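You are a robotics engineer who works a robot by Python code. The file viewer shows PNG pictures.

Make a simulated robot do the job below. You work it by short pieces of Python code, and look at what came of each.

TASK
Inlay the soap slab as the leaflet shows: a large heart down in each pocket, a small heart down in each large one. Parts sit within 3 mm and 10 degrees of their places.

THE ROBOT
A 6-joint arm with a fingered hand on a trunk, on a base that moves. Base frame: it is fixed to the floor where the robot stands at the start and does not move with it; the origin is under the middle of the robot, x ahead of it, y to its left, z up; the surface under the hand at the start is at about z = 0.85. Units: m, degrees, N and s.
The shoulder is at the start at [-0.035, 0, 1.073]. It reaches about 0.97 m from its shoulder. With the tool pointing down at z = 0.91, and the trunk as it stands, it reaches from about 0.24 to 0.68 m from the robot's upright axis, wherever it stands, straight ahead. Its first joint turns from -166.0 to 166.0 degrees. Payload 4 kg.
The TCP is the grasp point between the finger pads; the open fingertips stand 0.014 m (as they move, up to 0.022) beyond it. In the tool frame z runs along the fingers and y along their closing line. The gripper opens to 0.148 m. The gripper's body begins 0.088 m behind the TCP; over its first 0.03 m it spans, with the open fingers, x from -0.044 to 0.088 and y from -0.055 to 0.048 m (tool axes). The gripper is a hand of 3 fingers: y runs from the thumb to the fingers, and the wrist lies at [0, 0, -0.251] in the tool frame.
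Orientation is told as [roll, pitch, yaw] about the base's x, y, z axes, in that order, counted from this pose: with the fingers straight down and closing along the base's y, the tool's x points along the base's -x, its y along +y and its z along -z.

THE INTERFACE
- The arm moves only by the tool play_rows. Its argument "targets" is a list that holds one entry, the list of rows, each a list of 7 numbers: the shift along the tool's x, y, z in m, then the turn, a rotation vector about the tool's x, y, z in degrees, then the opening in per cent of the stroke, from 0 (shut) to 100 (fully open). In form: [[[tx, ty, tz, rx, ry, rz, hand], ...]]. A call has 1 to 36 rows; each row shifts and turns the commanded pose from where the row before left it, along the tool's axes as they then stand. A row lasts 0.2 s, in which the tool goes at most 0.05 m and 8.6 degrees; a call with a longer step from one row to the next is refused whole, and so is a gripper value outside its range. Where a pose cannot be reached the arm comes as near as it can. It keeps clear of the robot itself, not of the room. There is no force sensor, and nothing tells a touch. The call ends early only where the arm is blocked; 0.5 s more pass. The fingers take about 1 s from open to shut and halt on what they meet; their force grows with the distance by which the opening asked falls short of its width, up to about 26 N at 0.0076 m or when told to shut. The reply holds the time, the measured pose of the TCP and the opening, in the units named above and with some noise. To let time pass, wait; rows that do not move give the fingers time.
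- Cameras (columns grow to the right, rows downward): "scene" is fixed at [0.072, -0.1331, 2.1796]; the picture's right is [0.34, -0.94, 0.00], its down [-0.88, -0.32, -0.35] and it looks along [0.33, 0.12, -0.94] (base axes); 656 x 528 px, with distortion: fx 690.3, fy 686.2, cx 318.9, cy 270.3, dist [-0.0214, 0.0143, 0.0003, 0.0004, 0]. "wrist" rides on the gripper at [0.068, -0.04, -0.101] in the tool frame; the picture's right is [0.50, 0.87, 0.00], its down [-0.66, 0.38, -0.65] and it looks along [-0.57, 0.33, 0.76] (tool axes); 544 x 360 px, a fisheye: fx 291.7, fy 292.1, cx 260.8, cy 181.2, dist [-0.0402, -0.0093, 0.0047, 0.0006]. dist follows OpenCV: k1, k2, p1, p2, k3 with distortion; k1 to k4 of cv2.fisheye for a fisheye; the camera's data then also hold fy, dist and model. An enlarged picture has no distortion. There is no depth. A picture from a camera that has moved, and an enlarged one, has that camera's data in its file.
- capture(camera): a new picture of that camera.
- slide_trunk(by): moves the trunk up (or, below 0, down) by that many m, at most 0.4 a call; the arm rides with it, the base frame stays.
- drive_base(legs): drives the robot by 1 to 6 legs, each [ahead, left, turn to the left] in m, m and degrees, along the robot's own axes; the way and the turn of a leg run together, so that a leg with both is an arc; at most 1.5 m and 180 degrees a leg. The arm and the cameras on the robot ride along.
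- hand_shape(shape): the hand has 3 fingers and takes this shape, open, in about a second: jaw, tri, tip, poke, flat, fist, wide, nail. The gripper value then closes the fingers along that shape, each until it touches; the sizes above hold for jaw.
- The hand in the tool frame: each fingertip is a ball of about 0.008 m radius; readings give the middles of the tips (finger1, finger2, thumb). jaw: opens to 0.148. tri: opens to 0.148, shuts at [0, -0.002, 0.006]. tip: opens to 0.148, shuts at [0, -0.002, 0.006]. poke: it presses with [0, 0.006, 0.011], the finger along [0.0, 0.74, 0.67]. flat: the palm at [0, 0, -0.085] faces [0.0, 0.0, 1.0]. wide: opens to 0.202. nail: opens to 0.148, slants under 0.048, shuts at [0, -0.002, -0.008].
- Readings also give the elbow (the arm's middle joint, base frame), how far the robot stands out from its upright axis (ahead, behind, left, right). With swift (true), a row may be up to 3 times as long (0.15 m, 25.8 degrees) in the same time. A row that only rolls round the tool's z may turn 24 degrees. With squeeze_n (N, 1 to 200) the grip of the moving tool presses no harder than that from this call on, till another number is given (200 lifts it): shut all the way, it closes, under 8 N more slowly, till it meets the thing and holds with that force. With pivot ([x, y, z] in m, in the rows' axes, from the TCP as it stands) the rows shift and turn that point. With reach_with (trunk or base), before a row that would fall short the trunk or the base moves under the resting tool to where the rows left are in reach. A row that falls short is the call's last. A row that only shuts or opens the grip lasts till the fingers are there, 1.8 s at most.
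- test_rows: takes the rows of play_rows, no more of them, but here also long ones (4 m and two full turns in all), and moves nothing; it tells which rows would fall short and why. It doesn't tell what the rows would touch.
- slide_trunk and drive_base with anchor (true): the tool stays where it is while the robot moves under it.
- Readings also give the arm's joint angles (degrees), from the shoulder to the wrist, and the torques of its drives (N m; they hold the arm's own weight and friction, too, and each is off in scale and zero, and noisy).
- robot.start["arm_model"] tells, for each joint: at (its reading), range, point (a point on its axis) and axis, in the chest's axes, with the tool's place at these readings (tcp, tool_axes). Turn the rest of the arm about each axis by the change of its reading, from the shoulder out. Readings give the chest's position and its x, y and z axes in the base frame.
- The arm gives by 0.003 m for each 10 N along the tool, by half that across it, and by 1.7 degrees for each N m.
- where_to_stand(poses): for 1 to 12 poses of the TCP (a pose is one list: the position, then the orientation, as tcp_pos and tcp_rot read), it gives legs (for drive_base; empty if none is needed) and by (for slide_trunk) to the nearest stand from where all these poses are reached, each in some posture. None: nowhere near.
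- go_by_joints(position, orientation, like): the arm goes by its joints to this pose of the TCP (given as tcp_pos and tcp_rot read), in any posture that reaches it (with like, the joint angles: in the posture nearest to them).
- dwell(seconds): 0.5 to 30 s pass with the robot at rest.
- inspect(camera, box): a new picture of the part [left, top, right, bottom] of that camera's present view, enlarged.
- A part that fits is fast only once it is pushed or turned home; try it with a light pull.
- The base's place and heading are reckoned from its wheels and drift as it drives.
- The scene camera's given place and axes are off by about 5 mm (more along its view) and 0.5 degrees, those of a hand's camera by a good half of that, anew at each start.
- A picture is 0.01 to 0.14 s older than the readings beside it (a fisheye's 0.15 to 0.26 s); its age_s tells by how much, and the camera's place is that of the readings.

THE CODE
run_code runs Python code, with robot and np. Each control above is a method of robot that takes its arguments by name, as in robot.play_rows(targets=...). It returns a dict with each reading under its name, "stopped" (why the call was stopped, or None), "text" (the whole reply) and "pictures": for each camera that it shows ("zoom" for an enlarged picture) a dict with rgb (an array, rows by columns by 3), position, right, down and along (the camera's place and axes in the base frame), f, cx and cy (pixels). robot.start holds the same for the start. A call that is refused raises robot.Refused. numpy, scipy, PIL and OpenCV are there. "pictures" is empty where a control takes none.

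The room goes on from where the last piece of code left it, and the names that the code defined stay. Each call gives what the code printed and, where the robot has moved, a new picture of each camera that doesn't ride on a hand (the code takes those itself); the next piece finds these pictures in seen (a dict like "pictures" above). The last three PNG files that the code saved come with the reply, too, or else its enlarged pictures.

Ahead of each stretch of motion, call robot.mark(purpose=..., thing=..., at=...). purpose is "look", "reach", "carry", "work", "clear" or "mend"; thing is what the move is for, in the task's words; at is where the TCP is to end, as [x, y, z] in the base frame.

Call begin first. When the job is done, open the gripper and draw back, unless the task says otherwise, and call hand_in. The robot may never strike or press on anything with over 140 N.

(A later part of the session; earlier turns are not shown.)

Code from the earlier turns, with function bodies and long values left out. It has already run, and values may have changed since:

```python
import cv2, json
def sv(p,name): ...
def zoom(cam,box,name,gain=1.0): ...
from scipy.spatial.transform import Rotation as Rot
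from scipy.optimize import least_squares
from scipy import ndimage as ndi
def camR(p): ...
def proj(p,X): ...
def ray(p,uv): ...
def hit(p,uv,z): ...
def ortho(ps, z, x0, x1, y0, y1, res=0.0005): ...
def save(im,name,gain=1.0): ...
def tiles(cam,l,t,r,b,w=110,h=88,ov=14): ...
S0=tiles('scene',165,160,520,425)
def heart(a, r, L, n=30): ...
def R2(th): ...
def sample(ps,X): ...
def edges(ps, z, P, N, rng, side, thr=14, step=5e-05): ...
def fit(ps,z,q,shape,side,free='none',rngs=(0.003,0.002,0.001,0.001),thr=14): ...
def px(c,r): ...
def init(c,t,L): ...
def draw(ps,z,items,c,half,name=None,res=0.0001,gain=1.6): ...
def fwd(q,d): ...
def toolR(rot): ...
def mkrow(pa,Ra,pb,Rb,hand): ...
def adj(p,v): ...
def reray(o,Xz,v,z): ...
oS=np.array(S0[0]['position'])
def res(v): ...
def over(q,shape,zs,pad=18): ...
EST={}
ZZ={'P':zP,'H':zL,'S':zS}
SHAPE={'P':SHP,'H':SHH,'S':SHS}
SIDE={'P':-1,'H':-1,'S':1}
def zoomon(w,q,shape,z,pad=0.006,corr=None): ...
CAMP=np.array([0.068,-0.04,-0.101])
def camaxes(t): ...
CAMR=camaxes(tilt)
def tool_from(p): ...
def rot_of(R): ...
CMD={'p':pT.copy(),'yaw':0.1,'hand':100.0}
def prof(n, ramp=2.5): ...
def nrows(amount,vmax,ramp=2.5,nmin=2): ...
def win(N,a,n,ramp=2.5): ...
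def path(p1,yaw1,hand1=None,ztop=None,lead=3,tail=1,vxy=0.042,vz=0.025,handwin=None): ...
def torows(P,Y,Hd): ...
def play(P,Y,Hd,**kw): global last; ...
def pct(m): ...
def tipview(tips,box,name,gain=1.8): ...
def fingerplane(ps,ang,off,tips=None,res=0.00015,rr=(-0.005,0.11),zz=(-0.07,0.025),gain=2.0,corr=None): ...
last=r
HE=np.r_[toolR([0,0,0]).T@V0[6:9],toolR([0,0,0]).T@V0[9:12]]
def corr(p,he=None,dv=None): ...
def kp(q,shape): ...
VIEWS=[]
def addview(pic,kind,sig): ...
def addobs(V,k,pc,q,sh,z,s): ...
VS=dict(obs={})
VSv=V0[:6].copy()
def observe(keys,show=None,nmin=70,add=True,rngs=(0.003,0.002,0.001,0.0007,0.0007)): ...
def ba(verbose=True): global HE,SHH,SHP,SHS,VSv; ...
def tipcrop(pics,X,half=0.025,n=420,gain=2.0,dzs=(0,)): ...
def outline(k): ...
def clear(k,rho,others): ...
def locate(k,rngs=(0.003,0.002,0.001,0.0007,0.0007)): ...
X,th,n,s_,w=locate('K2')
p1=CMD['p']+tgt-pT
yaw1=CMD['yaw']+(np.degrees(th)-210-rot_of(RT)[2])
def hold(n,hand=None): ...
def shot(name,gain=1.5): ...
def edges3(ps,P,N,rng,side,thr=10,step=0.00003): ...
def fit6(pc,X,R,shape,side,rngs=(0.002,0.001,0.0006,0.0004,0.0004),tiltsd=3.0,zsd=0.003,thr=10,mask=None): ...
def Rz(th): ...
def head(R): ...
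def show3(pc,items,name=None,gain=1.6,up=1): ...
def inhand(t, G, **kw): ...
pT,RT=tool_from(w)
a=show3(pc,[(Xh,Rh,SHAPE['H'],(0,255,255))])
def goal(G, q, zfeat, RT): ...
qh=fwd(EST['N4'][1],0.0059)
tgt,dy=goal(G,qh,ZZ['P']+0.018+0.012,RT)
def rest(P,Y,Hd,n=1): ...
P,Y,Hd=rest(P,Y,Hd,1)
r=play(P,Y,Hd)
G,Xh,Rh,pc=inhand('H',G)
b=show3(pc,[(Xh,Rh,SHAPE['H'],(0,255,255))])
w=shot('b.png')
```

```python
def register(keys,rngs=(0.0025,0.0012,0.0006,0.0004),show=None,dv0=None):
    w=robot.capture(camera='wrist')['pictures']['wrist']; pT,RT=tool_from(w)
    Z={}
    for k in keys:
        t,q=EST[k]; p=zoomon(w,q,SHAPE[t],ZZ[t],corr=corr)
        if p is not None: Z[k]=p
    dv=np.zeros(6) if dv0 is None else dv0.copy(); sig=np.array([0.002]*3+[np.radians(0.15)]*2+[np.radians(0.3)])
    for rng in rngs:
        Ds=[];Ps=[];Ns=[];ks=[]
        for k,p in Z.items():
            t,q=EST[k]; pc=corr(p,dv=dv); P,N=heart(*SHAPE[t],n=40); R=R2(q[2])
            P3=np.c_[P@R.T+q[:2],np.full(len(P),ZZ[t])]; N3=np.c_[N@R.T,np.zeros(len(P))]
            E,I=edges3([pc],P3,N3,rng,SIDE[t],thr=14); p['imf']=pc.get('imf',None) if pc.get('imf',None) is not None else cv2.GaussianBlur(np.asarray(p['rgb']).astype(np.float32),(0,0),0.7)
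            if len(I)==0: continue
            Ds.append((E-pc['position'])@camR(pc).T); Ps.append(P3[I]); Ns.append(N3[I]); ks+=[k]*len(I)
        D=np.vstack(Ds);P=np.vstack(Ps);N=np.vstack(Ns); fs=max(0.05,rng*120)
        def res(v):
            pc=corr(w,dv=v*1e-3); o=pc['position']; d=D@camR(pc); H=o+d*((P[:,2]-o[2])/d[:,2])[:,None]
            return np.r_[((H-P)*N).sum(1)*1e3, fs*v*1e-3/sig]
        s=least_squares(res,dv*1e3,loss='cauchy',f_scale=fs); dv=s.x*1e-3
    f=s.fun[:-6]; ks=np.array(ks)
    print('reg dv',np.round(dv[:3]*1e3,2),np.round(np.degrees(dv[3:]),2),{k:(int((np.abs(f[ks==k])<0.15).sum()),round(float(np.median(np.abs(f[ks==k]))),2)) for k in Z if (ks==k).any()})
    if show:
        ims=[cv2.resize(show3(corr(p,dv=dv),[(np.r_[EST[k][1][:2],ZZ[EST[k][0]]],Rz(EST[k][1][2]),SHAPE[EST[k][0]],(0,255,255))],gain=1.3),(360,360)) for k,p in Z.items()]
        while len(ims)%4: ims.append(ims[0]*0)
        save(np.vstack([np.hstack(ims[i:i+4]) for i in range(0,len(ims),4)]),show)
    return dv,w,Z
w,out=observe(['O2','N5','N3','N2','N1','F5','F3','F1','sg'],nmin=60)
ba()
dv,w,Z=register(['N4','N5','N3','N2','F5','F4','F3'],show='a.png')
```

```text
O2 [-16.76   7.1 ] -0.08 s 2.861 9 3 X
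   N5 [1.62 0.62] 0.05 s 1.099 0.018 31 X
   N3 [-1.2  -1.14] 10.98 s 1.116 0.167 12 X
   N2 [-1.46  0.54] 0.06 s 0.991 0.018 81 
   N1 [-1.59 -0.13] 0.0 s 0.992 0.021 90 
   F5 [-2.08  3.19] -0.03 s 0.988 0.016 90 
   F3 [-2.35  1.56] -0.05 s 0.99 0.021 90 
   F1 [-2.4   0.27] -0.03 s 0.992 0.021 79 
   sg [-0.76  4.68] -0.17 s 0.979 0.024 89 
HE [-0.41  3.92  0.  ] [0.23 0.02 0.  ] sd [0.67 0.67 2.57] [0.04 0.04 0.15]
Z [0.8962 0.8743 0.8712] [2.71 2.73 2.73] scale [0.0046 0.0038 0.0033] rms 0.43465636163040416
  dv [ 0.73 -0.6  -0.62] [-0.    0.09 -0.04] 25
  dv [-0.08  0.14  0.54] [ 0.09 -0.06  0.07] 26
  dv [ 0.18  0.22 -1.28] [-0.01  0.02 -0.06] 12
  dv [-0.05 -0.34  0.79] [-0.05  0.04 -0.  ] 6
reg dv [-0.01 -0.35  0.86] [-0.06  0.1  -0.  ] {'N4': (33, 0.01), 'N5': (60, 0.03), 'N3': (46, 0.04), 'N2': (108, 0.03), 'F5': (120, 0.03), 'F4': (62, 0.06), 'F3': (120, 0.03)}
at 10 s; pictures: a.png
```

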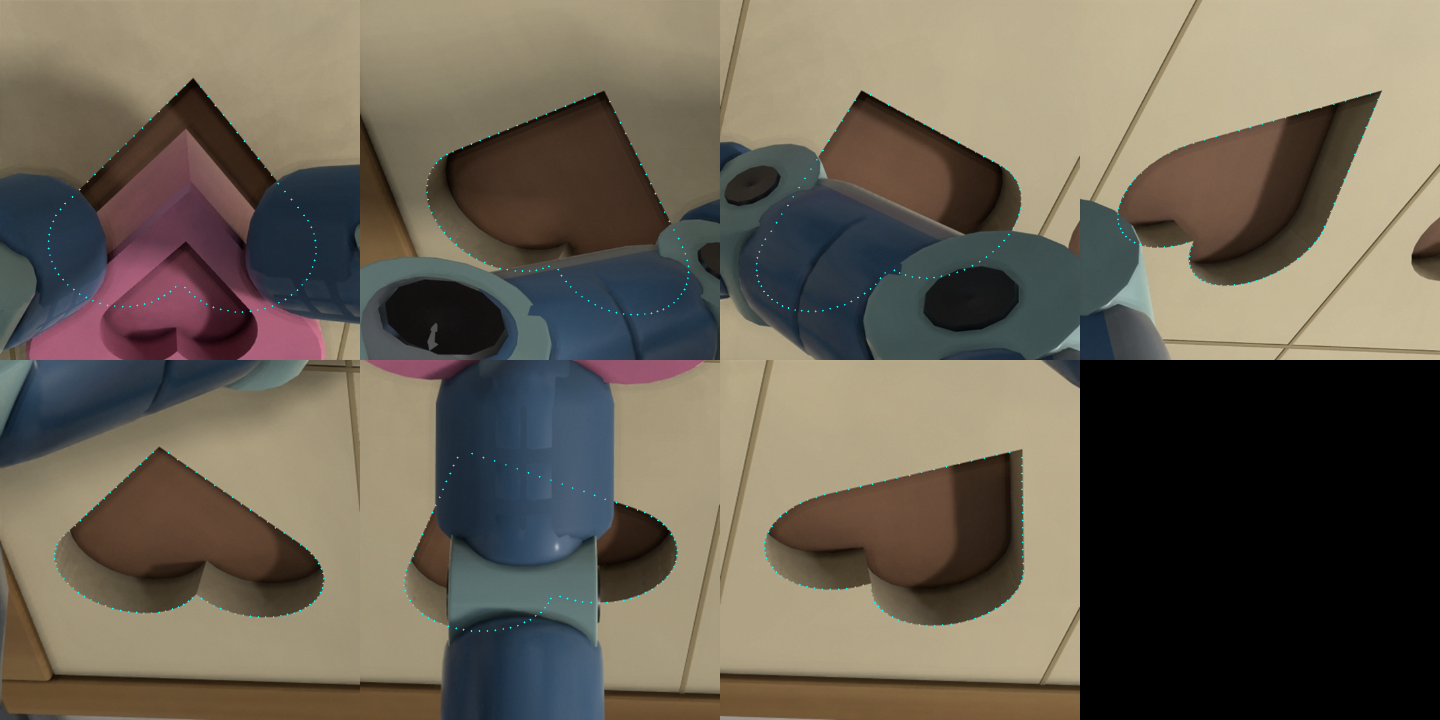

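```python
G,Xh,Rh,pc=inhand('H',G)
p=corr(robot.inspect(camera='wrist',box=[205,85,315,200])['pictures']['zoom'])
SHO=np.array([SHAPE['P'][0],SHAPE['P'][1]-0.001,SHAPE['P'][2]-0.001/np.sin(np.radians(42))]); print(SHAPE,SHO)
Xo=Xh-0.0059*Rh[:,0]
show3(p,[(Xh,Rh,SHAPE['H'],(0,255,255)),(Xo-0.0008*Rh[:,2],Rh,SHO,(0,255,0)),(Xo-0.018*Rh[:,2],Rh,SHO,(255,255,0)),(Xh-0.008*Rh[:,2],Rh,SHAPE['H'],(255,255,255))],'a.png',up=2,gain=1.8)
```

```text
inhand [-2.19  3.73  2.3 ] head 163.01 tilt [0.74 1.99] z 0.9257 err 0.009 frac 0.98
{'P': array([0.01103277, 0.01276792, 0.03164398]), 'H': array([0.00527421, 0.00646517, 0.01566251]), 'S': array([0.00530532, 0.00545575, 0.01412077])} [0.01103277 0.01176792 0.0301495 ]
at 10 s; pictures: a.png
```

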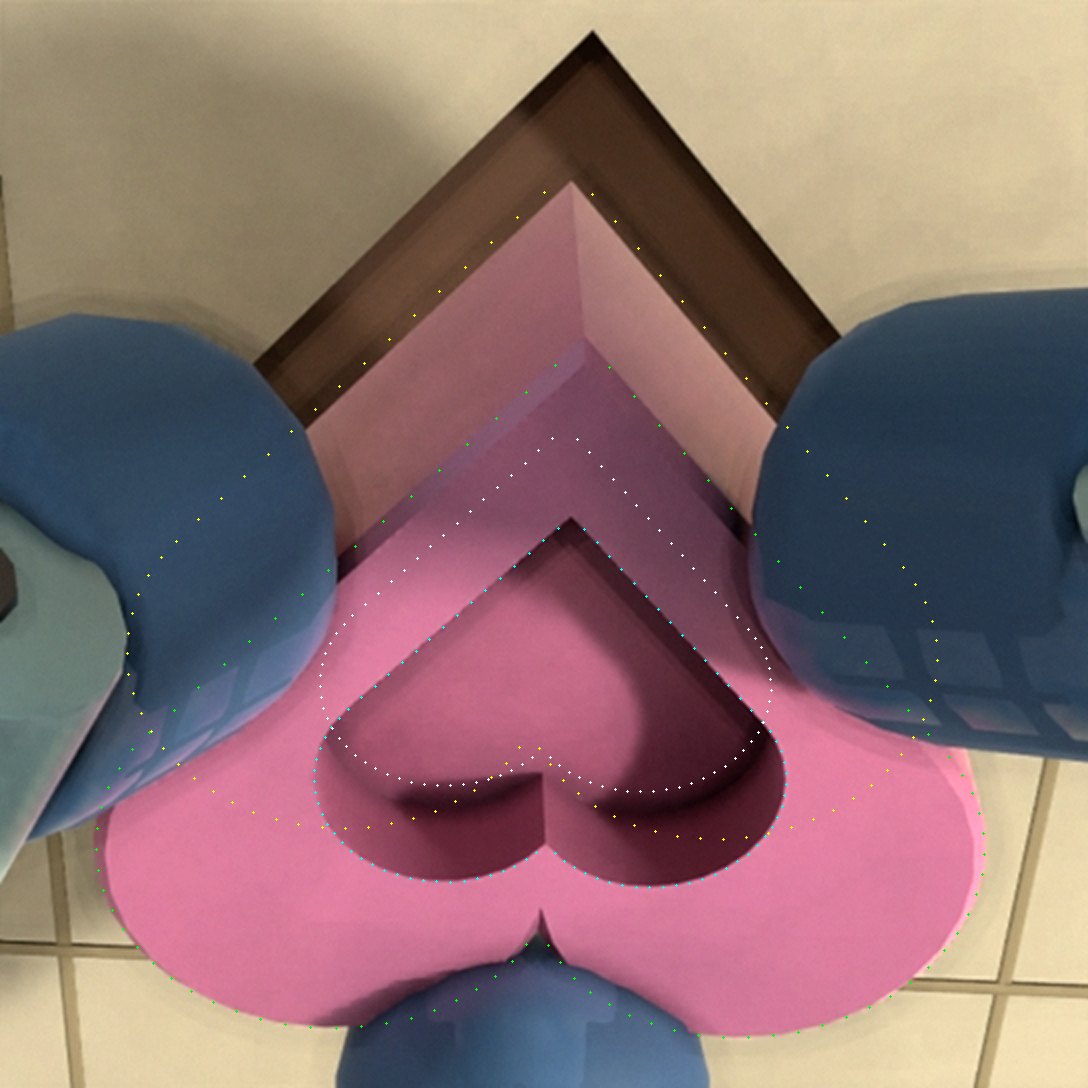

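```python
def posed(w,dv):
    pT,RT=tool_from(w); return pT+dv[:3],Rot.from_rotvec(dv[3:]).as_matrix()@RT
def offset(G,w,dv,q,zrim,h,low=0.002):
    # offset of the held heart (measured 'low' above its bottom) from the seat q ; height of its bottom over the rim
    pT,RT=posed(w,dv); X=pT+RT@G[0]; R=RT@G[1]; B=X-(h-low)*R[:,2]
    dth=(q[2]-head(R)+np.pi)%(2*np.pi)-np.pi
    c=B+R[:,0]*0.002; cq=fwd(q,0.002)
    # tool shift that goes with a turn dth about the tool axis
    cn=pT+Rz(dth)@(c-pT); d=np.r_[cq[:2]-cn[:2],0]
    hb=(X-h*R[:,2])[2]-zrim
    print('offset',np.round((cq[:2]-c[:2])*1e3,2),'turn',round(np.degrees(dth),2),'bottom over rim',round(hb*1e3,2),'tilt',np.round(np.degrees(R[:2,2]),1))
    return d,np.degrees(dth),hb
def lower(d,dyaw,dz,n=6,nl=3):
    s=win(n,0,nl,1.5); sz=win(n,0,n,2.5)
    P=CMD['p']+s[:,None]*d+sz[:,None]*np.array([0,0,-dz]); return P,CMD['yaw']+dyaw*s,np.full(n+1,CMD['hand'])
qh=fwd(EST['N4'][1],0.0059)
d,dyaw,hb=offset(G,w,dv,qh,ZZ['P'],0.018)
r=play(*rest(*lower(d,dyaw,hb+0.0055)))
G,Xh,Rh,pc=inhand('H',G); dv,w,Z=register(['N4','N5','N3','N2','F5','F4','F3'])
offset(G,w,dv,qh,ZZ['P'],0.018); print(last['fingertips'])
zoom('wrist',[170,60,350,240],'a.png',1.6)
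```

```text
offset [-0.12  1.34] turn 0.71 bottom over rim 12.37 tilt [0.8 2.1]
t 11.4 rows 7 stopped None cmd [0.4669 0.1072 0.9107] -42.6 tcp [0.4675, 0.1059, 0.911] [-0.1, 0.2, -42.4] grip 0.0273
inhand [-2.26  3.74  2.39] head 163.93 tilt [0.71 1.98] z 0.9086 err 0.009 frac 1.0
reg dv [-0.33  0.75 -1.05] [0.08 0.04 0.02] {'N4': (20, 0.04), 'N5': (50, 0.03), 'N3': (48, 0.06), 'N2': (120, 0.03), 'F5': (107, 0.04), 'F4': (72, 0.04), 'F3': (120, 0.03)}
offset [-0.42 -0.31] turn -0.23 bottom over rim -6.65 tilt [0.8 1.9]
[[0.0179, 0.011, 0.0046], [-0.0203, 0.0115, 0.006], [0.0, -0.0199, 0.0053]]
at 11 s; pictures: scene, a.png
```

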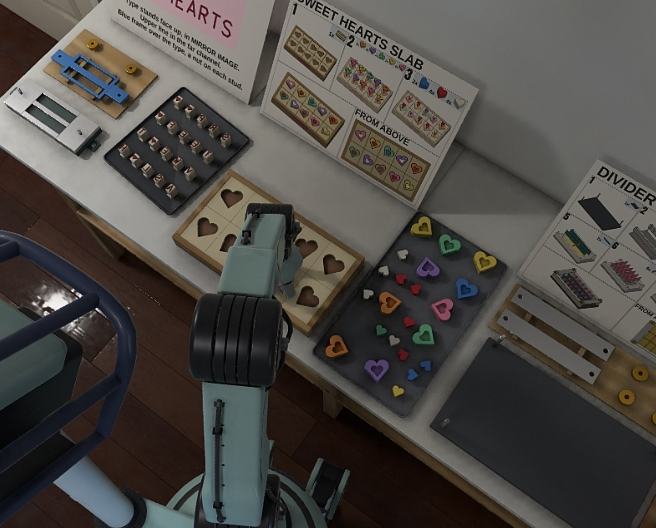

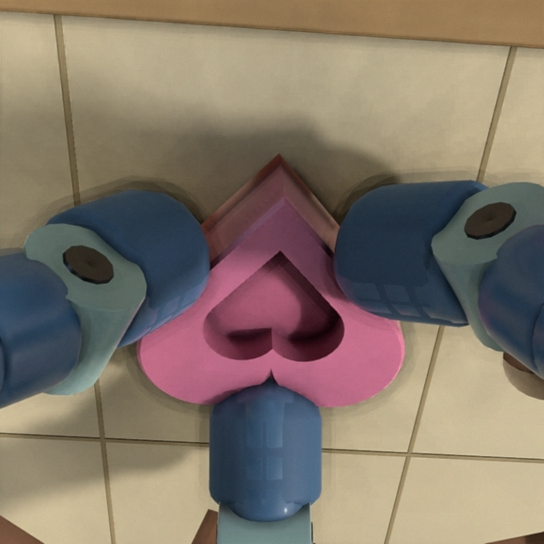

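```python
TRK=[]
def track(w,dv):
    pT,RT=posed(w,dv); e=np.r_[pT-CMD['p'],(rot_of(RT)[2]-CMD['yaw']+180)%360-180]; TRK.append((CMD['p'].copy(),CMD['yaw'],e)); print('true-cmd',np.round(e[:3]*1e3,2),round(e[3],2),'rp',np.round(rot_of(RT)[:2],2)); return e
track(w,dv)
def cat(*segs):
    P=np.vstack([segs[0][0]]+[s[0][1:] for s in segs[1:]]); Y=np.concatenate([segs[0][1]]+[s[1][1:] for s in segs[1:]]); H=np.concatenate([segs[0][2]]+[s[2][1:] for s in segs[1:]]); return P,Y,H
def wrapyaw(y,lo=-235,hi=70):
    while y>hi: y-=360
    while y<lo: y+=360
    return y
def gpose(k,opt=210,q=None):
    t,q0=EST[k]; q=q0 if q is None else q
    c=fwd(q,0.0014 if t=='H' else 0.00325)
    return np.r_[c[:2],ZZ[t]+0.0022],wrapyaw(np.degrees(q[2])-opt)
OPENL=pct(0.043)
def leave_to(p1,yaw1,openw,nextw=None,tail=3,ztop=0.945,thing='',nxt='',grasp=None):
    robot.mark(purpose='clear',thing=thing,at=[float(CMD['p'][0]),float(CMD['p'][1]),float(CMD['p'][2])])
    play(*hold(1,openw)); print(last['fingertips'])
    robot.mark(purpose='reach',thing=nxt,at=[float(v) for v in (p1 if grasp is None else grasp)])
    return play(*rest(*path(p1,yaw1,nextw,ztop=ztop,lead=2,tail=tail,vz=0.028)))
tg,yw=gpose('Y2')
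leave_to(tg+[0,0,0.035],yw,OPENL,tail=1,thing='large pink heart',nxt='large yellow heart',grasp=tg)
EST['K2']=('H',qh.copy()); PLACED={'N4':'K2'}
w,out=observe(['Y2','G1','Y1','B','P1','K1','sW1'])
w=shot('a.png')
```

```text
true-cmd [ 2.16  0.54 -0.81] 0.14 rp [-0.12  0.18]
t 12.4 rows 1 stopped None cmd [0.4669 0.1072 0.9107] -42.6 tcp [0.4677, 0.1061, 0.9111] [-0.1, 0.2, -42.4] grip 0.0433
[[0.0244, 0.0153, 0.0064], [-0.0253, 0.0149, 0.006], [0.0002, -0.0306, 0.0063]]
t 15.9 rows 17 stopped None cmd [ 0.653  -0.262   0.9115] -36.6 tcp [0.6534, -0.2634, 0.9127] [-0.1, 0.1, -36.5] grip 0.0434
   Y2 [0.46 0.71] -0.04 s 0.987 0.019 90 
   G1 [0. 0.] 0.0 s 1.0 9 6 X
   Y1 [-0.25 -1.95] -0.01 s 0.982 0.011 75 
   P1 [ 1.22 -1.13] -0.2 s 0.982 0.009 90 
   sW1 [ 0.99 -2.38] -0.59 s 0.966 0.03 76
at 16 s; pictures: scene, a.png
```

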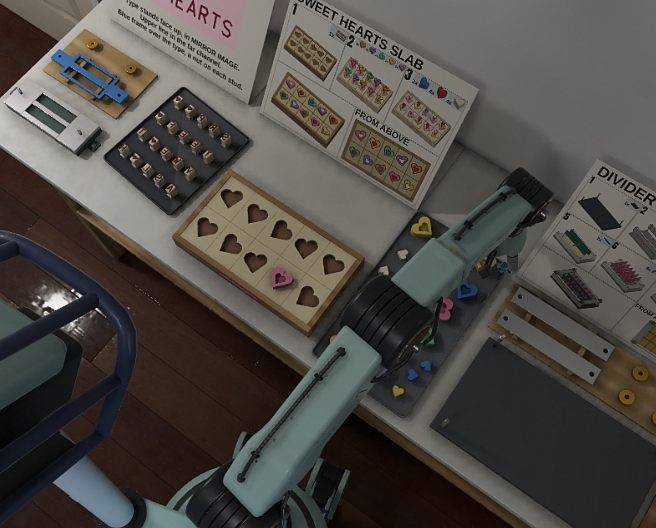

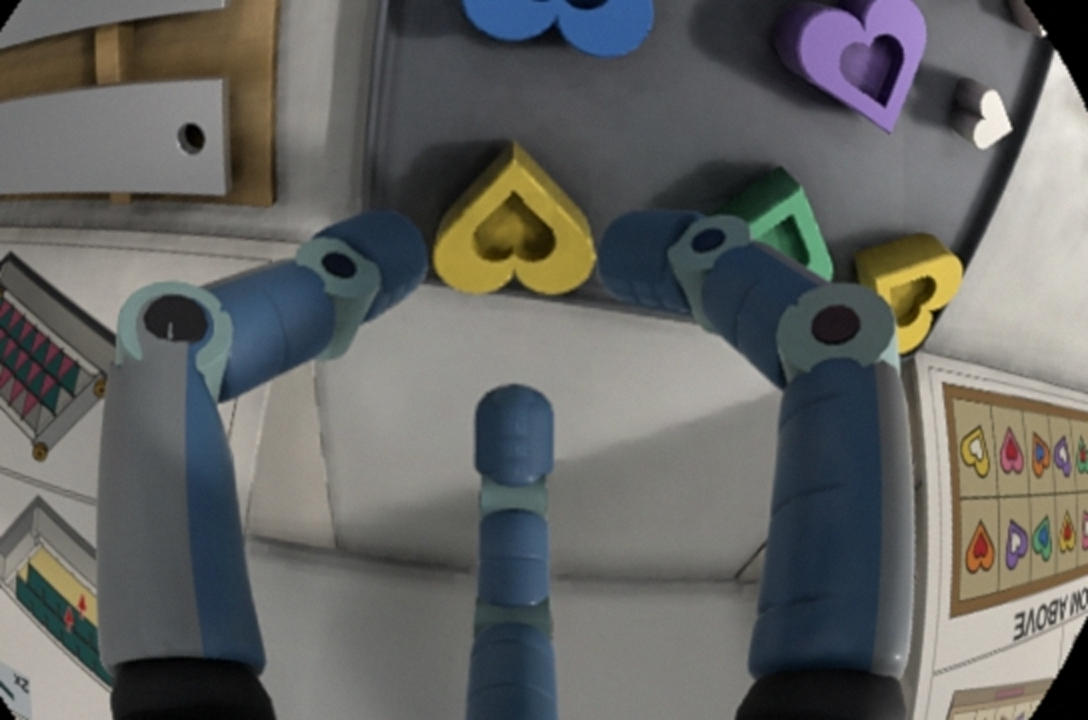

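```python
EST['K2']=('H',np.array([0.4434,-0.0644,2.826]))
ba()
dv,w,Z=register(['Y2','Y1','P1','G1']); track(w,dv)
p=corr(robot.inspect(camera='wrist',box=[160,40,300,180])['pictures']['zoom'],dv=dv)
save(cv2.resize(np.asarray(p['rgb']),None,fx=2,fy=2,interpolation=cv2.INTER_CUBIC),'a.png',2.2)
S0c=[adj(x,VSv) for x in S0]
# rectified right rim in both views at tray-floor height
zf=ZZ['H']-0.018
PR=[corr(x,dv=dv) for x in tiles('wrist',120,0,300,180,w=100,h=100,ov=20)]
a=ortho(PR,zf,0.60,0.69,-0.33,-0.26,0.00012); b=ortho(S0c,zf,0.60,0.69,-0.33,-0.26,0.00012)
save(np.hstack([a,b]),'b.png',2.2); print(p['position'])
```

```text
HE [-0.35  3.5   0.19] [ 0.2   0.04 -0.22] sd [0.64 0.66 2.57] [0.04 0.04 0.08]
Z [0.8951 0.8731 0.87  ] [2.6  2.61 2.61] scale [0.0023 0.0025 0.002 ] rms 0.4870698822973207
  dv [ 0.59 -0.86 -0.86] [-0.02  0.07 -0.05] 25
  dv [-0.05  0.16  0.28] [ 0.07 -0.09  0.07] 26
  dv [ 0.53  0.11 -1.95] [-0.03  0.03 -0.06] 12
  dv [-0.29  0.01  0.17] [-0.07  0.05  0.  ] 6
  dv [-0.15 -0.26  1.63] [ 0.09 -0.    0.01] 4
reg dv [ 0.06 -0.44  1.31] [0.27 0.1  0.08] {'Y2': (118, 0.02), 'Y1': (106, 0.02), 'P1': (120, 0.02), 'G1': (53, 0.02)}
true-cmd [1.51 0.07 2.56] 0.14 rp [0.15 0.43]
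[ 0.57888263 -0.2517133   1.01529273]
at 16 s; pictures: a.png, b.png
```

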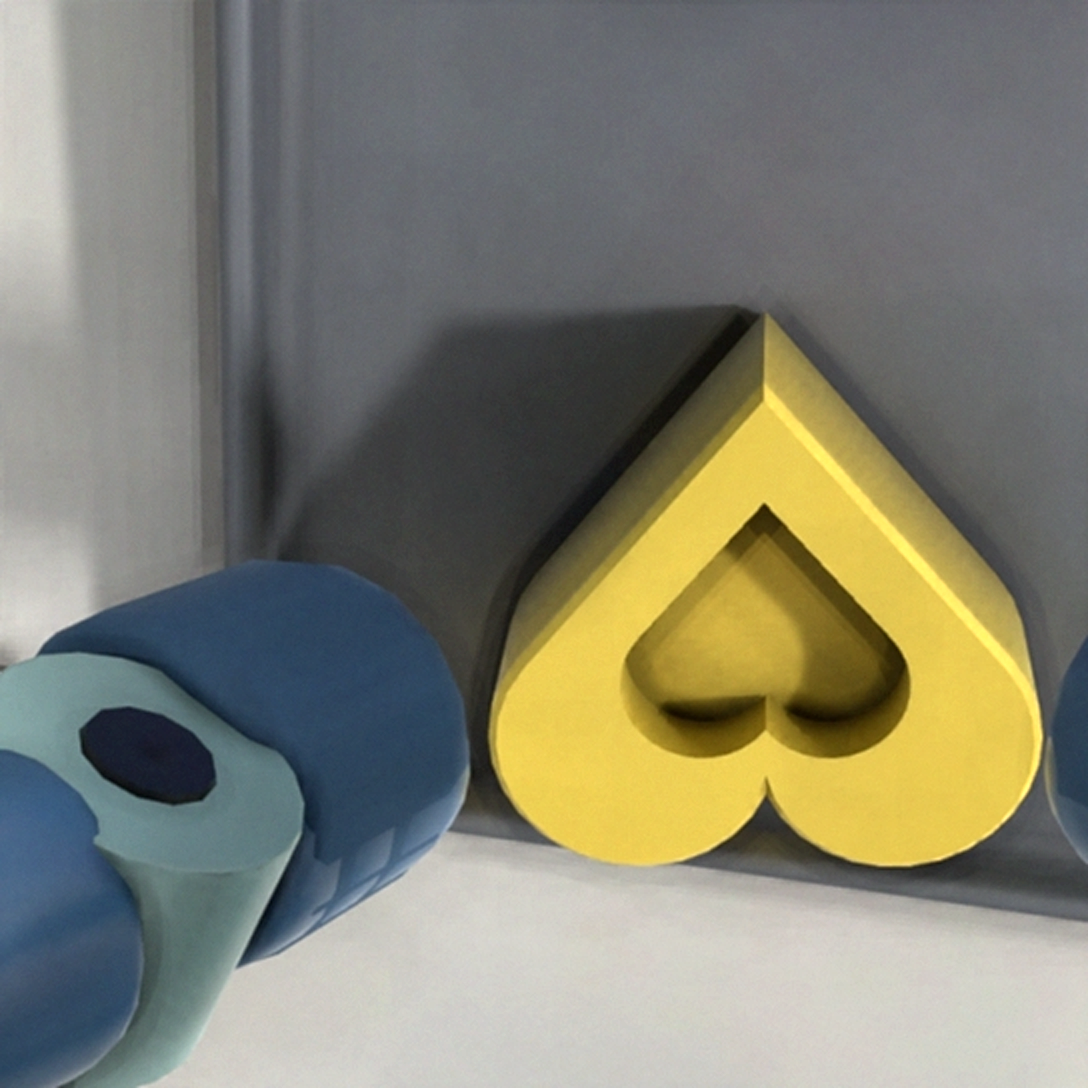

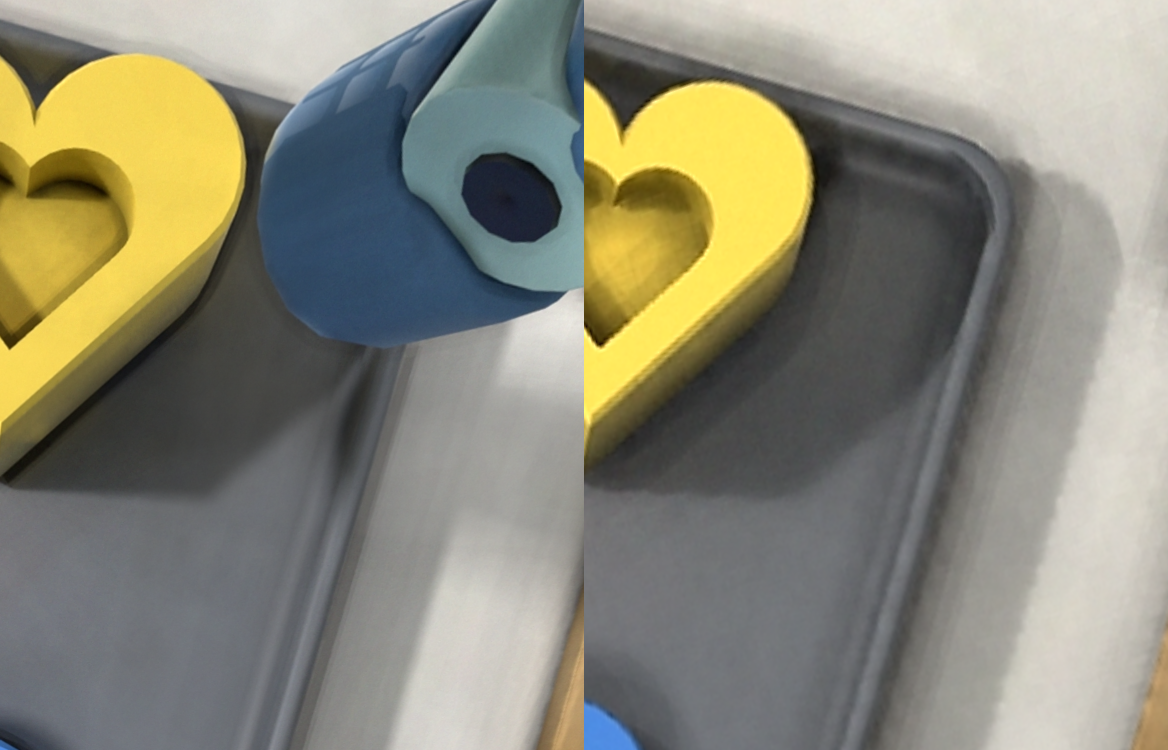

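```python
def descend(k,w,dv,opt=210,dz=0.0,thing='',tg=None,yw=None):
    if tg is None: tg,yw=gpose(k,opt)
    pT,RT=posed(w,dv); d=tg+[0,0,dz]-pT; dyaw=(yw-rot_of(RT)[2]+180)%360-180
    print('descend',np.round(d*1e3,1),round(dyaw,2))
    robot.mark(purpose='reach',thing=thing,at=[float(v) for v in tg])
    return play(*lower(np.r_[d[:2],0],dyaw,-d[2],n=5,nl=3))
def grip(k,sq=8):
    r=play(*hold(1,0.0),squeeze_n=sq); print(r['fingertips'])
    t,q=EST[k]; w=robot.capture(camera='wrist')['pictures']['wrist']; pT,RT=tool_from(w)
    tg,_=gpose(k); G=(RT.T@(np.r_[q[:2],ZZ[t]]-tg),RT.T@Rz(q[2]))
    return G
descend('Y2',w,dv,dz=0.0003,thing='large yellow heart')
G=grip('Y2')
G,Xh,Rh,pc=inhand('H',G,rngs=(0.003,0.002,0.001,0.0006,0.0004))
zoom('wrist',[170,60,350,240],'a.png',1.8)
```

```text
descend [ -0.    0.3 -38.5] 0.05
t 17.2 rows 5 stopped None cmd [ 0.653  -0.2617  0.873 ] -36.6 tcp [0.6532, -0.2627, 0.8736] [-0.1, 0.1, -36.5] grip 0.0434
t 18.3 rows 1 stopped None cmd [ 0.653  -0.2617  0.873 ] -36.6 tcp [0.6527, -0.2626, 0.8739] [-0.1, 0.0, -36.5] grip 0.0257
[[0.0165, 0.0101, 0.0071], [-0.0253, 0.0149, 0.006], [0.0004, -0.019, 0.0063]]
inhand [ 24.63 -13.04 -38.06] head 170.34 tilt [17.2   0.25] z 0.9114 err 0.125 frac 0.31
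at 18 s; pictures: scene, a.png
```

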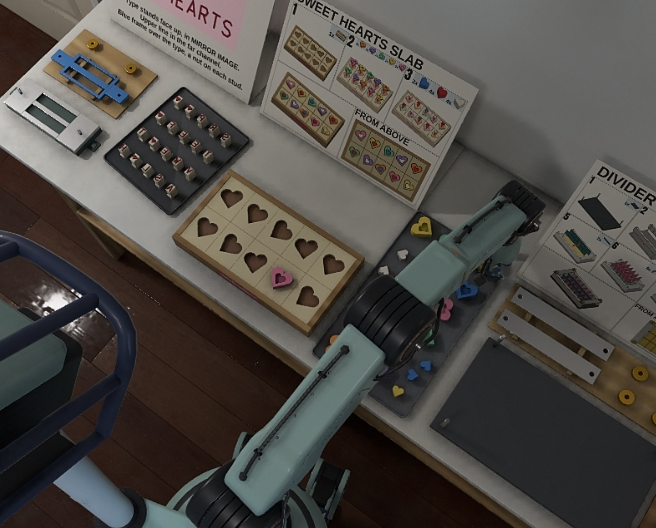

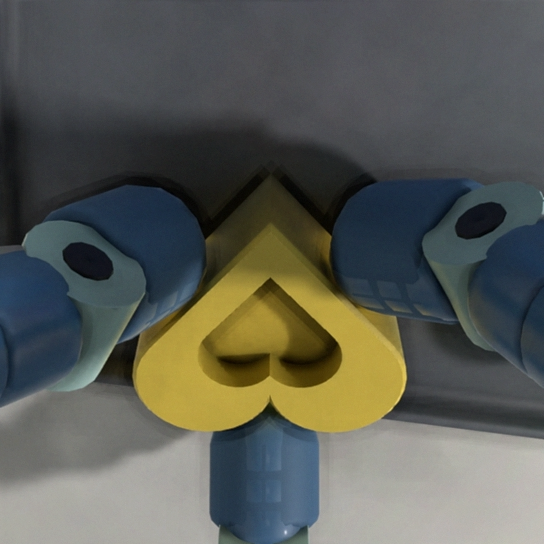

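```python
def coarse(pc,X,R,shape,side,span=0.009,dth=12):
    # coarse search of x,y,heading by edge strength
    P,N=heart(*shape,n=16); best=[]
    res=0.0002; half=span+shape[2]+0.004
    o=ortho([pc],X[2],X[0]-half,X[0]+half,X[1]-half,X[1]+half,res).astype(np.float32)
    o=cv2.GaussianBlur(o,(0,0),1.5); gy=-np.gradient(o,axis=1); gx=-np.gradient(o,axis=0)
    g=np.arange(-span,span+1e-9,0.0004); DX,DY=np.meshgrid(g,g,indexing='ij'); th0=head(R); top=(-1,)
    for th in th0+np.radians(np.arange(-dth,dth+0.1,2)):
        Q=P@R2(th).T; M=N@R2(th).T
        r=np.round((half-(DX[...,None]+Q[:,0]))/res).astype(int).clip(0,o.shape[0]-1); c=np.round((half-(DY[...,None]+Q[:,1]))/res).astype(int).clip(0,o.shape[1]-1)
        sc=np.minimum(np.linalg.norm(gx[r,c]*M[:,0,None]+gy[r,c]*M[:,1,None],axis=-1),4).sum(-1)
        i=np.unravel_index(sc.argmax(),sc.shape)
        if sc[i]>top[0]: top=(sc[i],DX[i],DY[i],th)
    return X+np.array([top[1],top[2],0]),Rz(top[3]-th0)@R
def inhand(t,G,search=False,**kw):
    w=robot.capture(camera='wrist')['pictures']['wrist']; pT,RT=tool_from(w)
    X=pT+RT@G[0]; R=RT@G[1]
    pc=corr(zoomon(w,np.r_[X[:2],head(R)],SHAPE[t],X[2],corr=corr,pad=0.009))
    if search: X,R=coarse(pc,X,R,SHAPE[t],SIDE[t])
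    X,R,e,f=fit6(pc,X,R,SHAPE[t],SIDE[t],**kw)
    G2=(RT.T@(X-pT),RT.T@R)
    print('inhand',np.round(G2[0]*1e3,2),'head',round(np.degrees(head(R)),2),'tilt',np.round(np.degrees(R[:2,2]),2),'z',round(X[2],4),'err',round(e,3),'frac',round(f,2))
    return G2,X,R,pc
def G0(k):
    t,q=EST[k]; w=robot.capture(camera='wrist')['pictures']['wrist']; pT,RT=tool_from(w)
    tg,_=gpose(k); return (RT.T@(np.r_[q[:2],ZZ[t]]-tg),RT.T@Rz(q[2]))
print(G0('Y2')[0]*1e3)
G,Xh,Rh,pc=inhand('H',G0('Y2'),search=True,rngs=(0.0012,0.0008,0.0006,0.0004))
dv,w,Z=register(['Y1','P1','G1']); track(w,dv)
print(robot.test_rows(targets=[[[0,0,0,0,0,0,0]]])['text'])
p=corr(robot.inspect(camera='wrist',box=[205,100,315,230])['pictures']['zoom'])
show3(p,[(Xh,Rh,SHAPE['H'],(0,255,255))],'a.png',up=2,gain=2.2)
zoom('scene',[450,225,530,295],'b.png',2.2)
```

```text
[-1.21280788  0.70060933  2.19960078]
inhand [-3.96  4.03 -2.06] head 173.25 tilt [-0.23  0.01] z 0.8754 err 0.011 frac 0.99
reg dv [ 0.79 -0.59 -2.1 ] [0.04 0.07 0.02] {'Y1': (120, 0.01), 'P1': (120, 0.02), 'G1': (47, 0.03)}
true-cmd [ 2.15 -0.33 -1.77] 0.09 rp [0.01 0.11]
every row is in reach
fingertips at the last pose, as now bent (base frame): [[0.646, -0.244, 0.866], [0.683, -0.266, 0.867], [0.642, -0.278, 0.867]]
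at 18 s; pictures: scene, a.png, b.png
```

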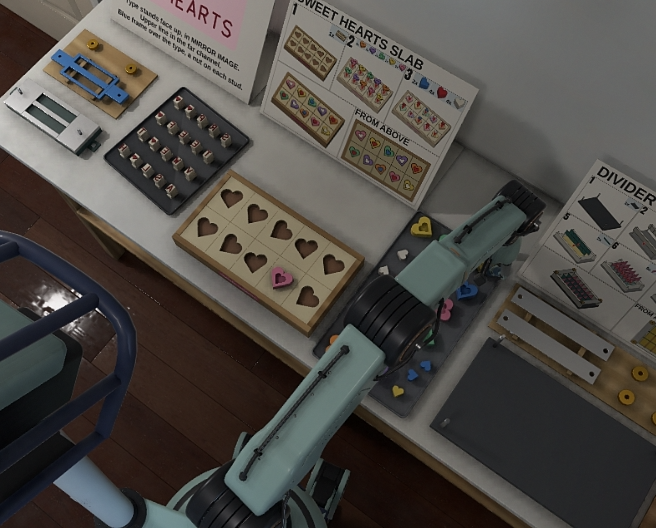

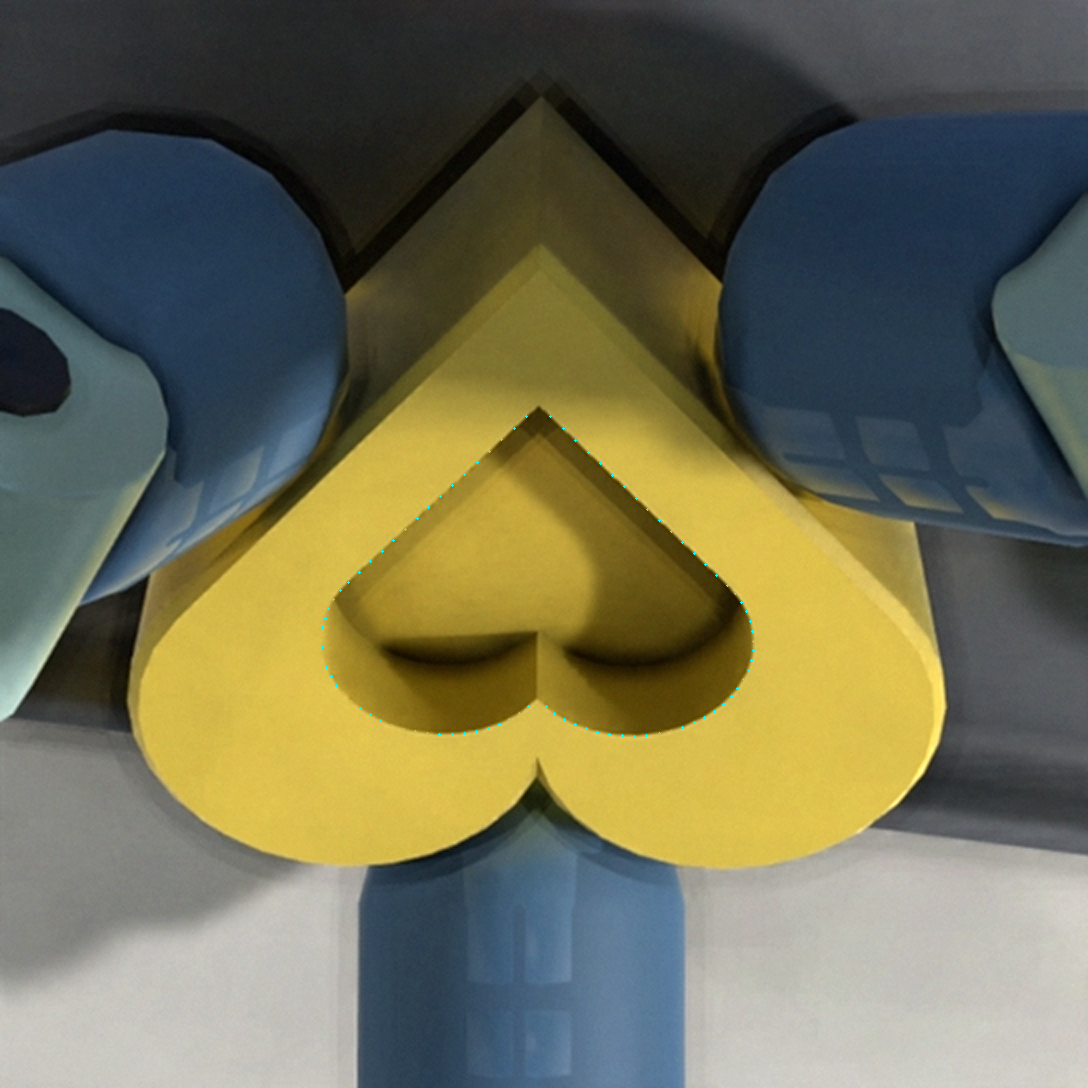

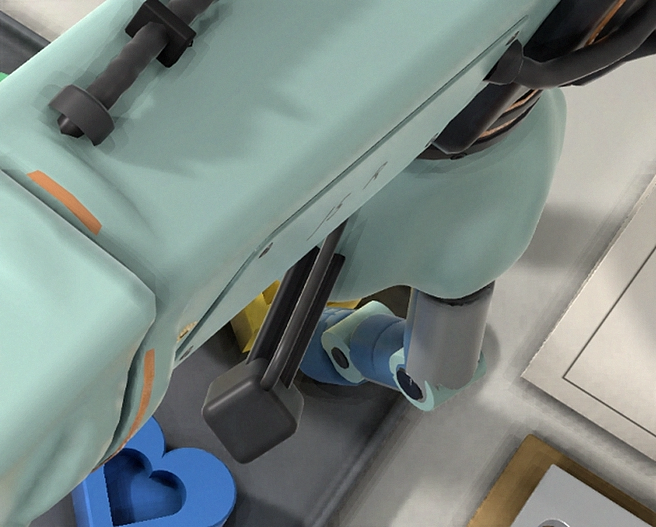

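```python
for i in (3,4): VIEWS[i]['sig']=np.array([0.001,0.001,0.004]+[np.radians(0.2)]*3)
w,out=observe(['Y1','P1','sW1'],nmin=70)
ba()
G,Xh,Rh,pc=inhand('H',G)
dv,w,Z=register(['Y1','P1','G1']); track(w,dv)
pT,RT=posed(w,dv); Xw=pT+RT@G[0]; qY=np.r_[Xw[:2],head(RT@G[1])]; print(Xw,EST['Y2'],ZZ)
GZ=0.0012
def gpose(k,opt=210,q=None):
    t,q0=EST[k]; q=q0 if q is None else q
    c=fwd(q,0.0014 if t=='H' else 0.00325)
    return np.r_[c[:2],ZZ[t]+GZ],wrapyaw(np.degrees(q[2])-opt)
tg,yw=gpose('Y2',q=qY); d=tg-pT; print(d*1e3,yw)
d[2]=G[0][2]*-1+GZ; print(d*1e3)
```

```text
Y1 [1.48 3.22] -0.03 s 1.021 0.01 90 
   P1 [-0.29  2.44] -0.11 s 1.021 0.011 90 
HE [-0.55  3.79  0.93] [ 0.21  0.02 -0.21] sd [0.68 0.71 2.62] [0.04 0.05 0.1 ]
Z [0.896  0.8741 0.871 ] [2.66 2.66 2.67] scale [-0.0018 -0.0016 -0.0009] rms 0.4231252745992612
  dv [ 0.62 -1.04  0.15] [-0.02  0.08 -0.04] 25
  dv [-0.17 -0.01  1.33] [ 0.07 -0.08  0.07] 26
  dv [ 0.3   0.2  -0.52] [-0.02  0.03 -0.06] 12
  dv [-0.54 -0.23  1.58] [-0.06  0.06 -0.  ] 6
  dv [-0.72  0.03  3.06] [0.16 0.03 0.04] 4
  dv [ 0.13 -0.18 -0.37] [-0.02  0.01 -0.  ] 2
inhand [-4.14  4.23 -1.38] head 173.22 tilt [-0.2   0.03] z 0.8748 err 0.012 frac 0.97
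reg dv [ 0.17 -0.25 -0.65] [0.12 0.13 0.03] {'Y1': (120, 0.02), 'P1': (120, 0.02), 'G1': (47, 0.03)}
true-cmd [ 1.54  0.02 -0.32] 0.11 rp [0.04 0.2 ]
[ 0.66034981 -0.26077112  0.87409243] ('H', array([ 0.65547179, -0.26136953,  3.02893251])) {'P': np.float64(0.8960011232890921), 'H': np.float64(0.8741390953638773), 'S': np.float64(0.8710161323333864)}
[4.45558294 1.10038178 2.61555442] -36.75176795144708
[4.45558294 1.10038178 2.58059926]
at 18 s; pictures: 226_zoom.png, 227_zoom.png, 228_zoom.png
```

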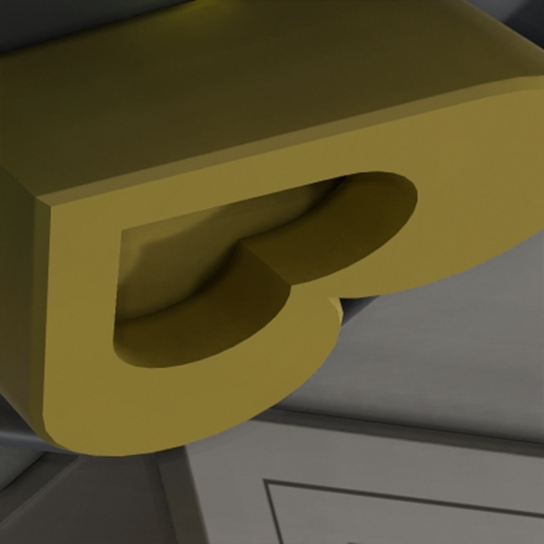

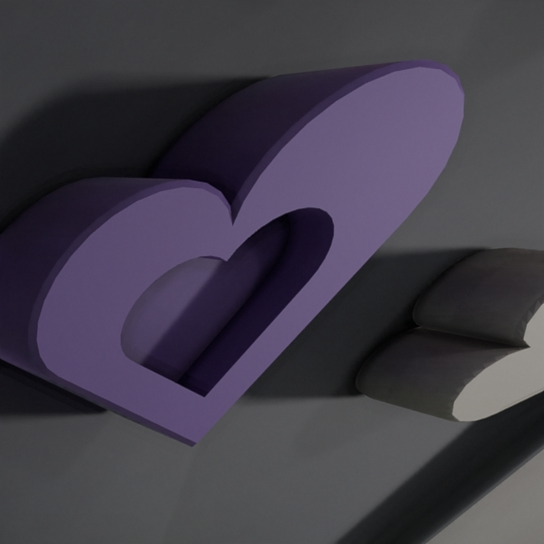

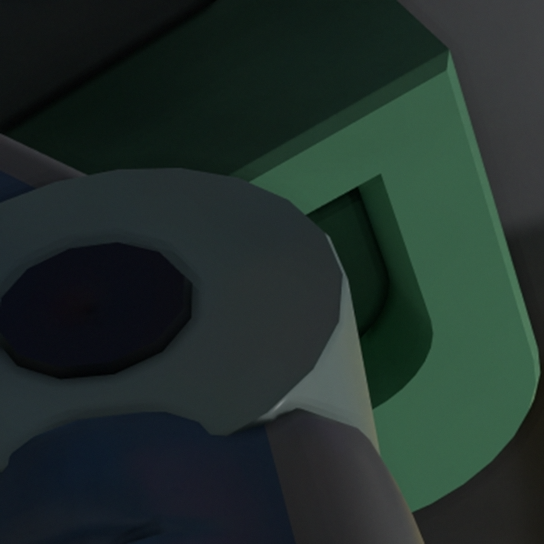

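```python
import inspect as _i
def ba(verbose=True):
    global HE,VSv
    keys=sorted({k for V in VIEWS+[VS] for k in V['obs']}); ki={k:i for i,k in enumerate(keys)}; T='PHS'
    nv=len(VIEWS)
    x0=np.r_[HE,VSv,[ZZ[t] for t in T],np.zeros(3),np.concatenate([V.get('dv',np.zeros(6)) for V in VIEWS]),np.concatenate([EST[k][1] for k in keys])]
    RS=camR(S0[0])
    def res(x):
        he=x[:6];vs=x[6:12];zz=dict(zip(T,x[12:15]));sc=dict(zip(T,1+x[15:18]));dv=x[18:18+6*nv].reshape(-1,6);Q=x[18+6*nv:].reshape(-1,3)
        KP={k:kp(Q[ki[k]],SHAPE[EST[k][0]]*sc[EST[k][0]]) for k in keys}
        r=[he[:3]/[0.0027,0.0027,0.0001],he[3:]/np.radians(0.27),vs[:3]/[0.005,0.005,0.008],vs[3:]/np.radians(0.5)]
        Rh=CAMR@Rot.from_rotvec(he[3:]).as_matrix().T
        for i,V in enumerate(VIEWS+[VS]):
            if i<nv:
                RT=Rot.from_rotvec(dv[i,3:]).as_matrix()@V['RT']; o=V['pT']+dv[i,:3]+RT@(CAMP+he[:3]); A=Rh@RT.T; r.append(dv[i]/V['sig'])
            else: o=oS+vs[:3]; A=RS@Rot.from_rotvec(vs[3:]).as_matrix().T
            for k,(d,s) in V['obs'].items():
                D=d@A; X=o+D*((zz[EST[k][0]]-o[2])/D[:,2])[:,None]; r.append(((X[:,:2]-KP[k])/s).ravel())
        return np.concatenate(r)
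    x0[2]=0
    s=least_squares(res,x0,x_scale=1e-3,loss='soft_l1',f_scale=2,max_nfev=12); x=s.x
    sd=np.sqrt(np.diag(np.linalg.inv(s.jac.T@s.jac)))
    HE=x[:6].copy(); VSv=x[6:12].copy()
    for i,t in enumerate(T): ZZ[t]=float(x[12+i]); SHAPE[t]=SHAPE[t]*(1+x[15+i])
    for i,V in enumerate(VIEWS): V['dv']=x[18+6*i:24+6*i].copy()
    for k in keys: EST[k]=(EST[k][0],x[18+6*nv+3*ki[k]:21+6*nv+3*ki[k]].copy())
    print('HE',np.round(HE[:3]*1e3,2),np.round(np.degrees(HE[3:]),2),'sd',np.round(sd[:3]*1e3,2),np.round(np.degrees(sd[3:6]),2))
    print('Z',np.round(x[12:15],4),'scale',np.round(x[15:18],4),'rms',round(np.sqrt(np.mean(s.fun**2)),2))
    if verbose:
        for V in VIEWS: print('  dv',np.round(V['dv'][:3]*1e3,2),np.round(np.degrees(V['dv'][3:]),2),len(V['obs']))
ba(False)
robot.mark(purpose='mend',thing='large yellow heart',at=[float(CMD['p'][0]+0.0037),float(CMD['p'][1]),float(CMD['p'][2]+0.0035)])
play(*hold(1,pct(0.040)))
P,Y,Hd=path(CMD['p']+[0.0037,0.0001,0.0035],CMD['yaw']); play(P,Y,Hd)
r=play(*hold(1,0.0),squeeze_n=8); print(r['fingertips'])
G,Xh,Rh,pc=inhand('H',G0('Y2'),search=True,rngs=(0.0012,0.0008,0.0006,0.0004))
zoom('wrist',[170,60,350,240],'a.png',1.8)
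```

```text
HE [-0.57  3.79  0.55] [ 0.21  0.02 -0.21] sd [0.68 0.71 0.5 ] [0.04 0.05 0.1 ]
Z [0.8962 0.8744 0.8712] scale [-0. -0. -0.] rms 0.49
t 19.6 rows 1 stopped None cmd [ 0.653  -0.2617  0.873 ] -36.6 tcp [0.6534, -0.2628, 0.8737] [-0.1, 0.0, -36.5] grip 0.0413
t 20.5 rows 2 stopped None cmd [ 0.6567 -0.2616  0.8765] -36.6 tcp [0.6568, -0.262, 0.8775] [-0.1, 0.1, -36.5] grip 0.0405
t 21.8 rows 1 stopped None cmd [ 0.6567 -0.2616  0.8765] -36.6 tcp [0.6568, -0.2619, 0.8772] [-0.1, 0.1, -36.5] grip 0.03
[[0.0181, 0.0097, 0.0054], [-0.0183, 0.011, 0.0057], [-0.0005, -0.0224, 0.0049]]
inhand [-1.67  1.16  1.43] head 172.97 tilt [-0.2  -0.26] z 0.8766 err 0.012 frac 0.97
at 22 s; pictures: scene, a.png
```

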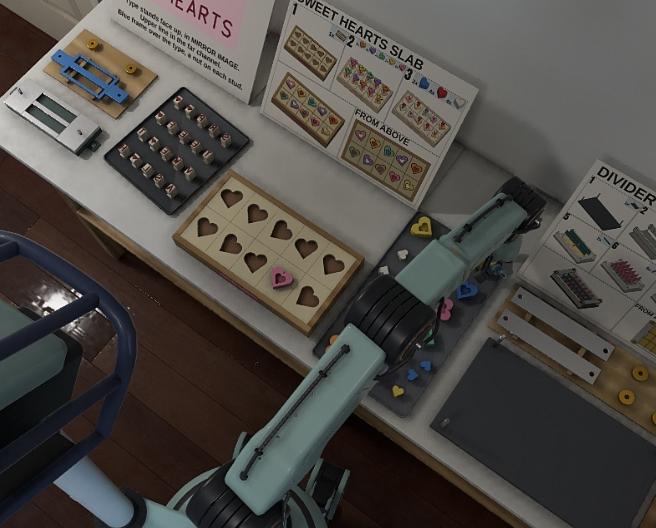

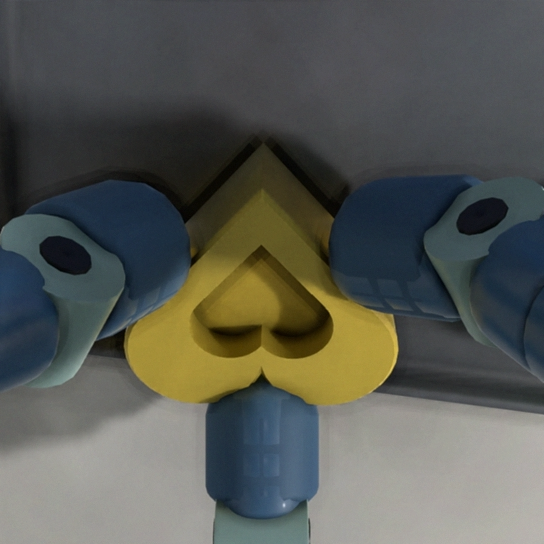

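```python
ZZ['I']=ZZ['P']+0.010; SHAPE['I']=SHAPE['H']; SIDE['I']=-1
EST['iN4']=('I',fwd(EST['N4'][1],0.0059))
OFF=np.array([0.0017,0.0003,0.0])
def near(q,keys,rad=0.16): return [k for k in keys if np.linalg.norm(EST[k][1][:2]-q[:2])<rad]
POCK=['F1','F2','F3','F4','F5','N1','N2','N3','N4','N5']
KNOWN=set()
def carry(G,q,zrim,h,thing,hover=0.010,depth=0.006,ztop=0.945):
    RT=toolR([0,0,CMD['yaw']]); tgt,dy=goal(G,q,zrim+h+hover,RT)
    y1=CMD['yaw']+dy
    az=np.degrees(np.arctan2(tgt[1],tgt[0]-0.017))
    if y1-az>78: y1-=360
    if y1-az<-254: y1+=360
    robot.mark(purpose='carry',thing=thing,at=[float(tgt[0]),float(tgt[1]),float(tgt[2]-hover-depth)])
    return play(*rest(*path(tgt-OFF,y1,ztop=ztop,lead=3,tail=1,vz=0.028),n=2))
def refs(q):
    return near(q,[k for k in POCK if k not in PLACED]+sorted(KNOWN))
def survey(keys,dv,upd=True):
    # measure seated holes in the registered view
    w=robot.capture(camera='wrist')['pictures']['wrist']
    for k in keys:
        t,q0=EST[k]; p=zoomon(w,q0,SHAPE[t],ZZ[t],corr=corr)
        if p is None: continue
        pc=corr(p,dv=dv)
        X,R,e,f=fit6(pc,np.r_[q0[:2],ZZ[t]],Rz(q0[2]),SHAPE[t],SIDE[t],rngs=(0.002,0.001,0.0006,0.0004))
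        q,sh,e2,n,E=fit([pc],ZZ[t],q0,SHAPE[t],SIDE[t],'none',rngs=(0.002,0.001,0.0006),thr=10)
        s=fwd(EST[k[1:]][1],0.0059); ok=f>0.7 and n>65 and abs(X[2]-ZZ[t])<0.0012
        print('  ',k,'off seat',np.round((q-s)[:2]*1e3,2),round(np.degrees(q[2]-s[2]),1),'dz',round((X[2]-ZZ[t])*1e3,2),'tilt',np.round(np.degrees(R[:2,2]),1),'f',round(f,2),n,'' if ok else 'X')
        if ok and upd: EST[k]=(t,q); KNOWN.add(k)
qh=fwd(EST['N5'][1],0.0059)
carry(G,qh,ZZ['P'],0.018,'large yellow heart')
G,Xh,Rh,pc=inhand('H',G); dv,w,Z=register(refs(qh)); track(w,dv)
d,dyaw,hb=offset(G,w,dv,qh,ZZ['P'],0.018)
survey(['iN4'],dv)
w_=shot('a.png')
```

```text
t 25.7 rows 18 stopped None cmd [0.4507 0.0468 0.9257] -70.6 tcp [0.451, 0.0462, 0.9264] [0.0, 0.1, -70.3] grip 0.0283
inhand [-2.15  1.89  1.26] head 138.5 tilt [1.   0.11] z 0.9255 err 0.01 frac 1.0
reg dv [-0.08 -1.19 -0.8 ] [-0.03  0.04  0.02] {'F3': (120, 0.03), 'F4': (19, 0.09), 'F5': (119, 0.02), 'N3': (120, 0.03), 'N5': (31, 0.01)}
true-cmd [0.99 0.77 0.32] 0.32 rp [-0.11  0.14]
offset [ 0.14 -0.25] turn 0.4 bottom over rim 10.49 tilt [1.  0.1]
   iN4 off seat [0.48 0.59] 0.8 dz 0.26 tilt [-0.1  0.1] f 1.0 90
at 26 s; pictures: scene, a.png
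```

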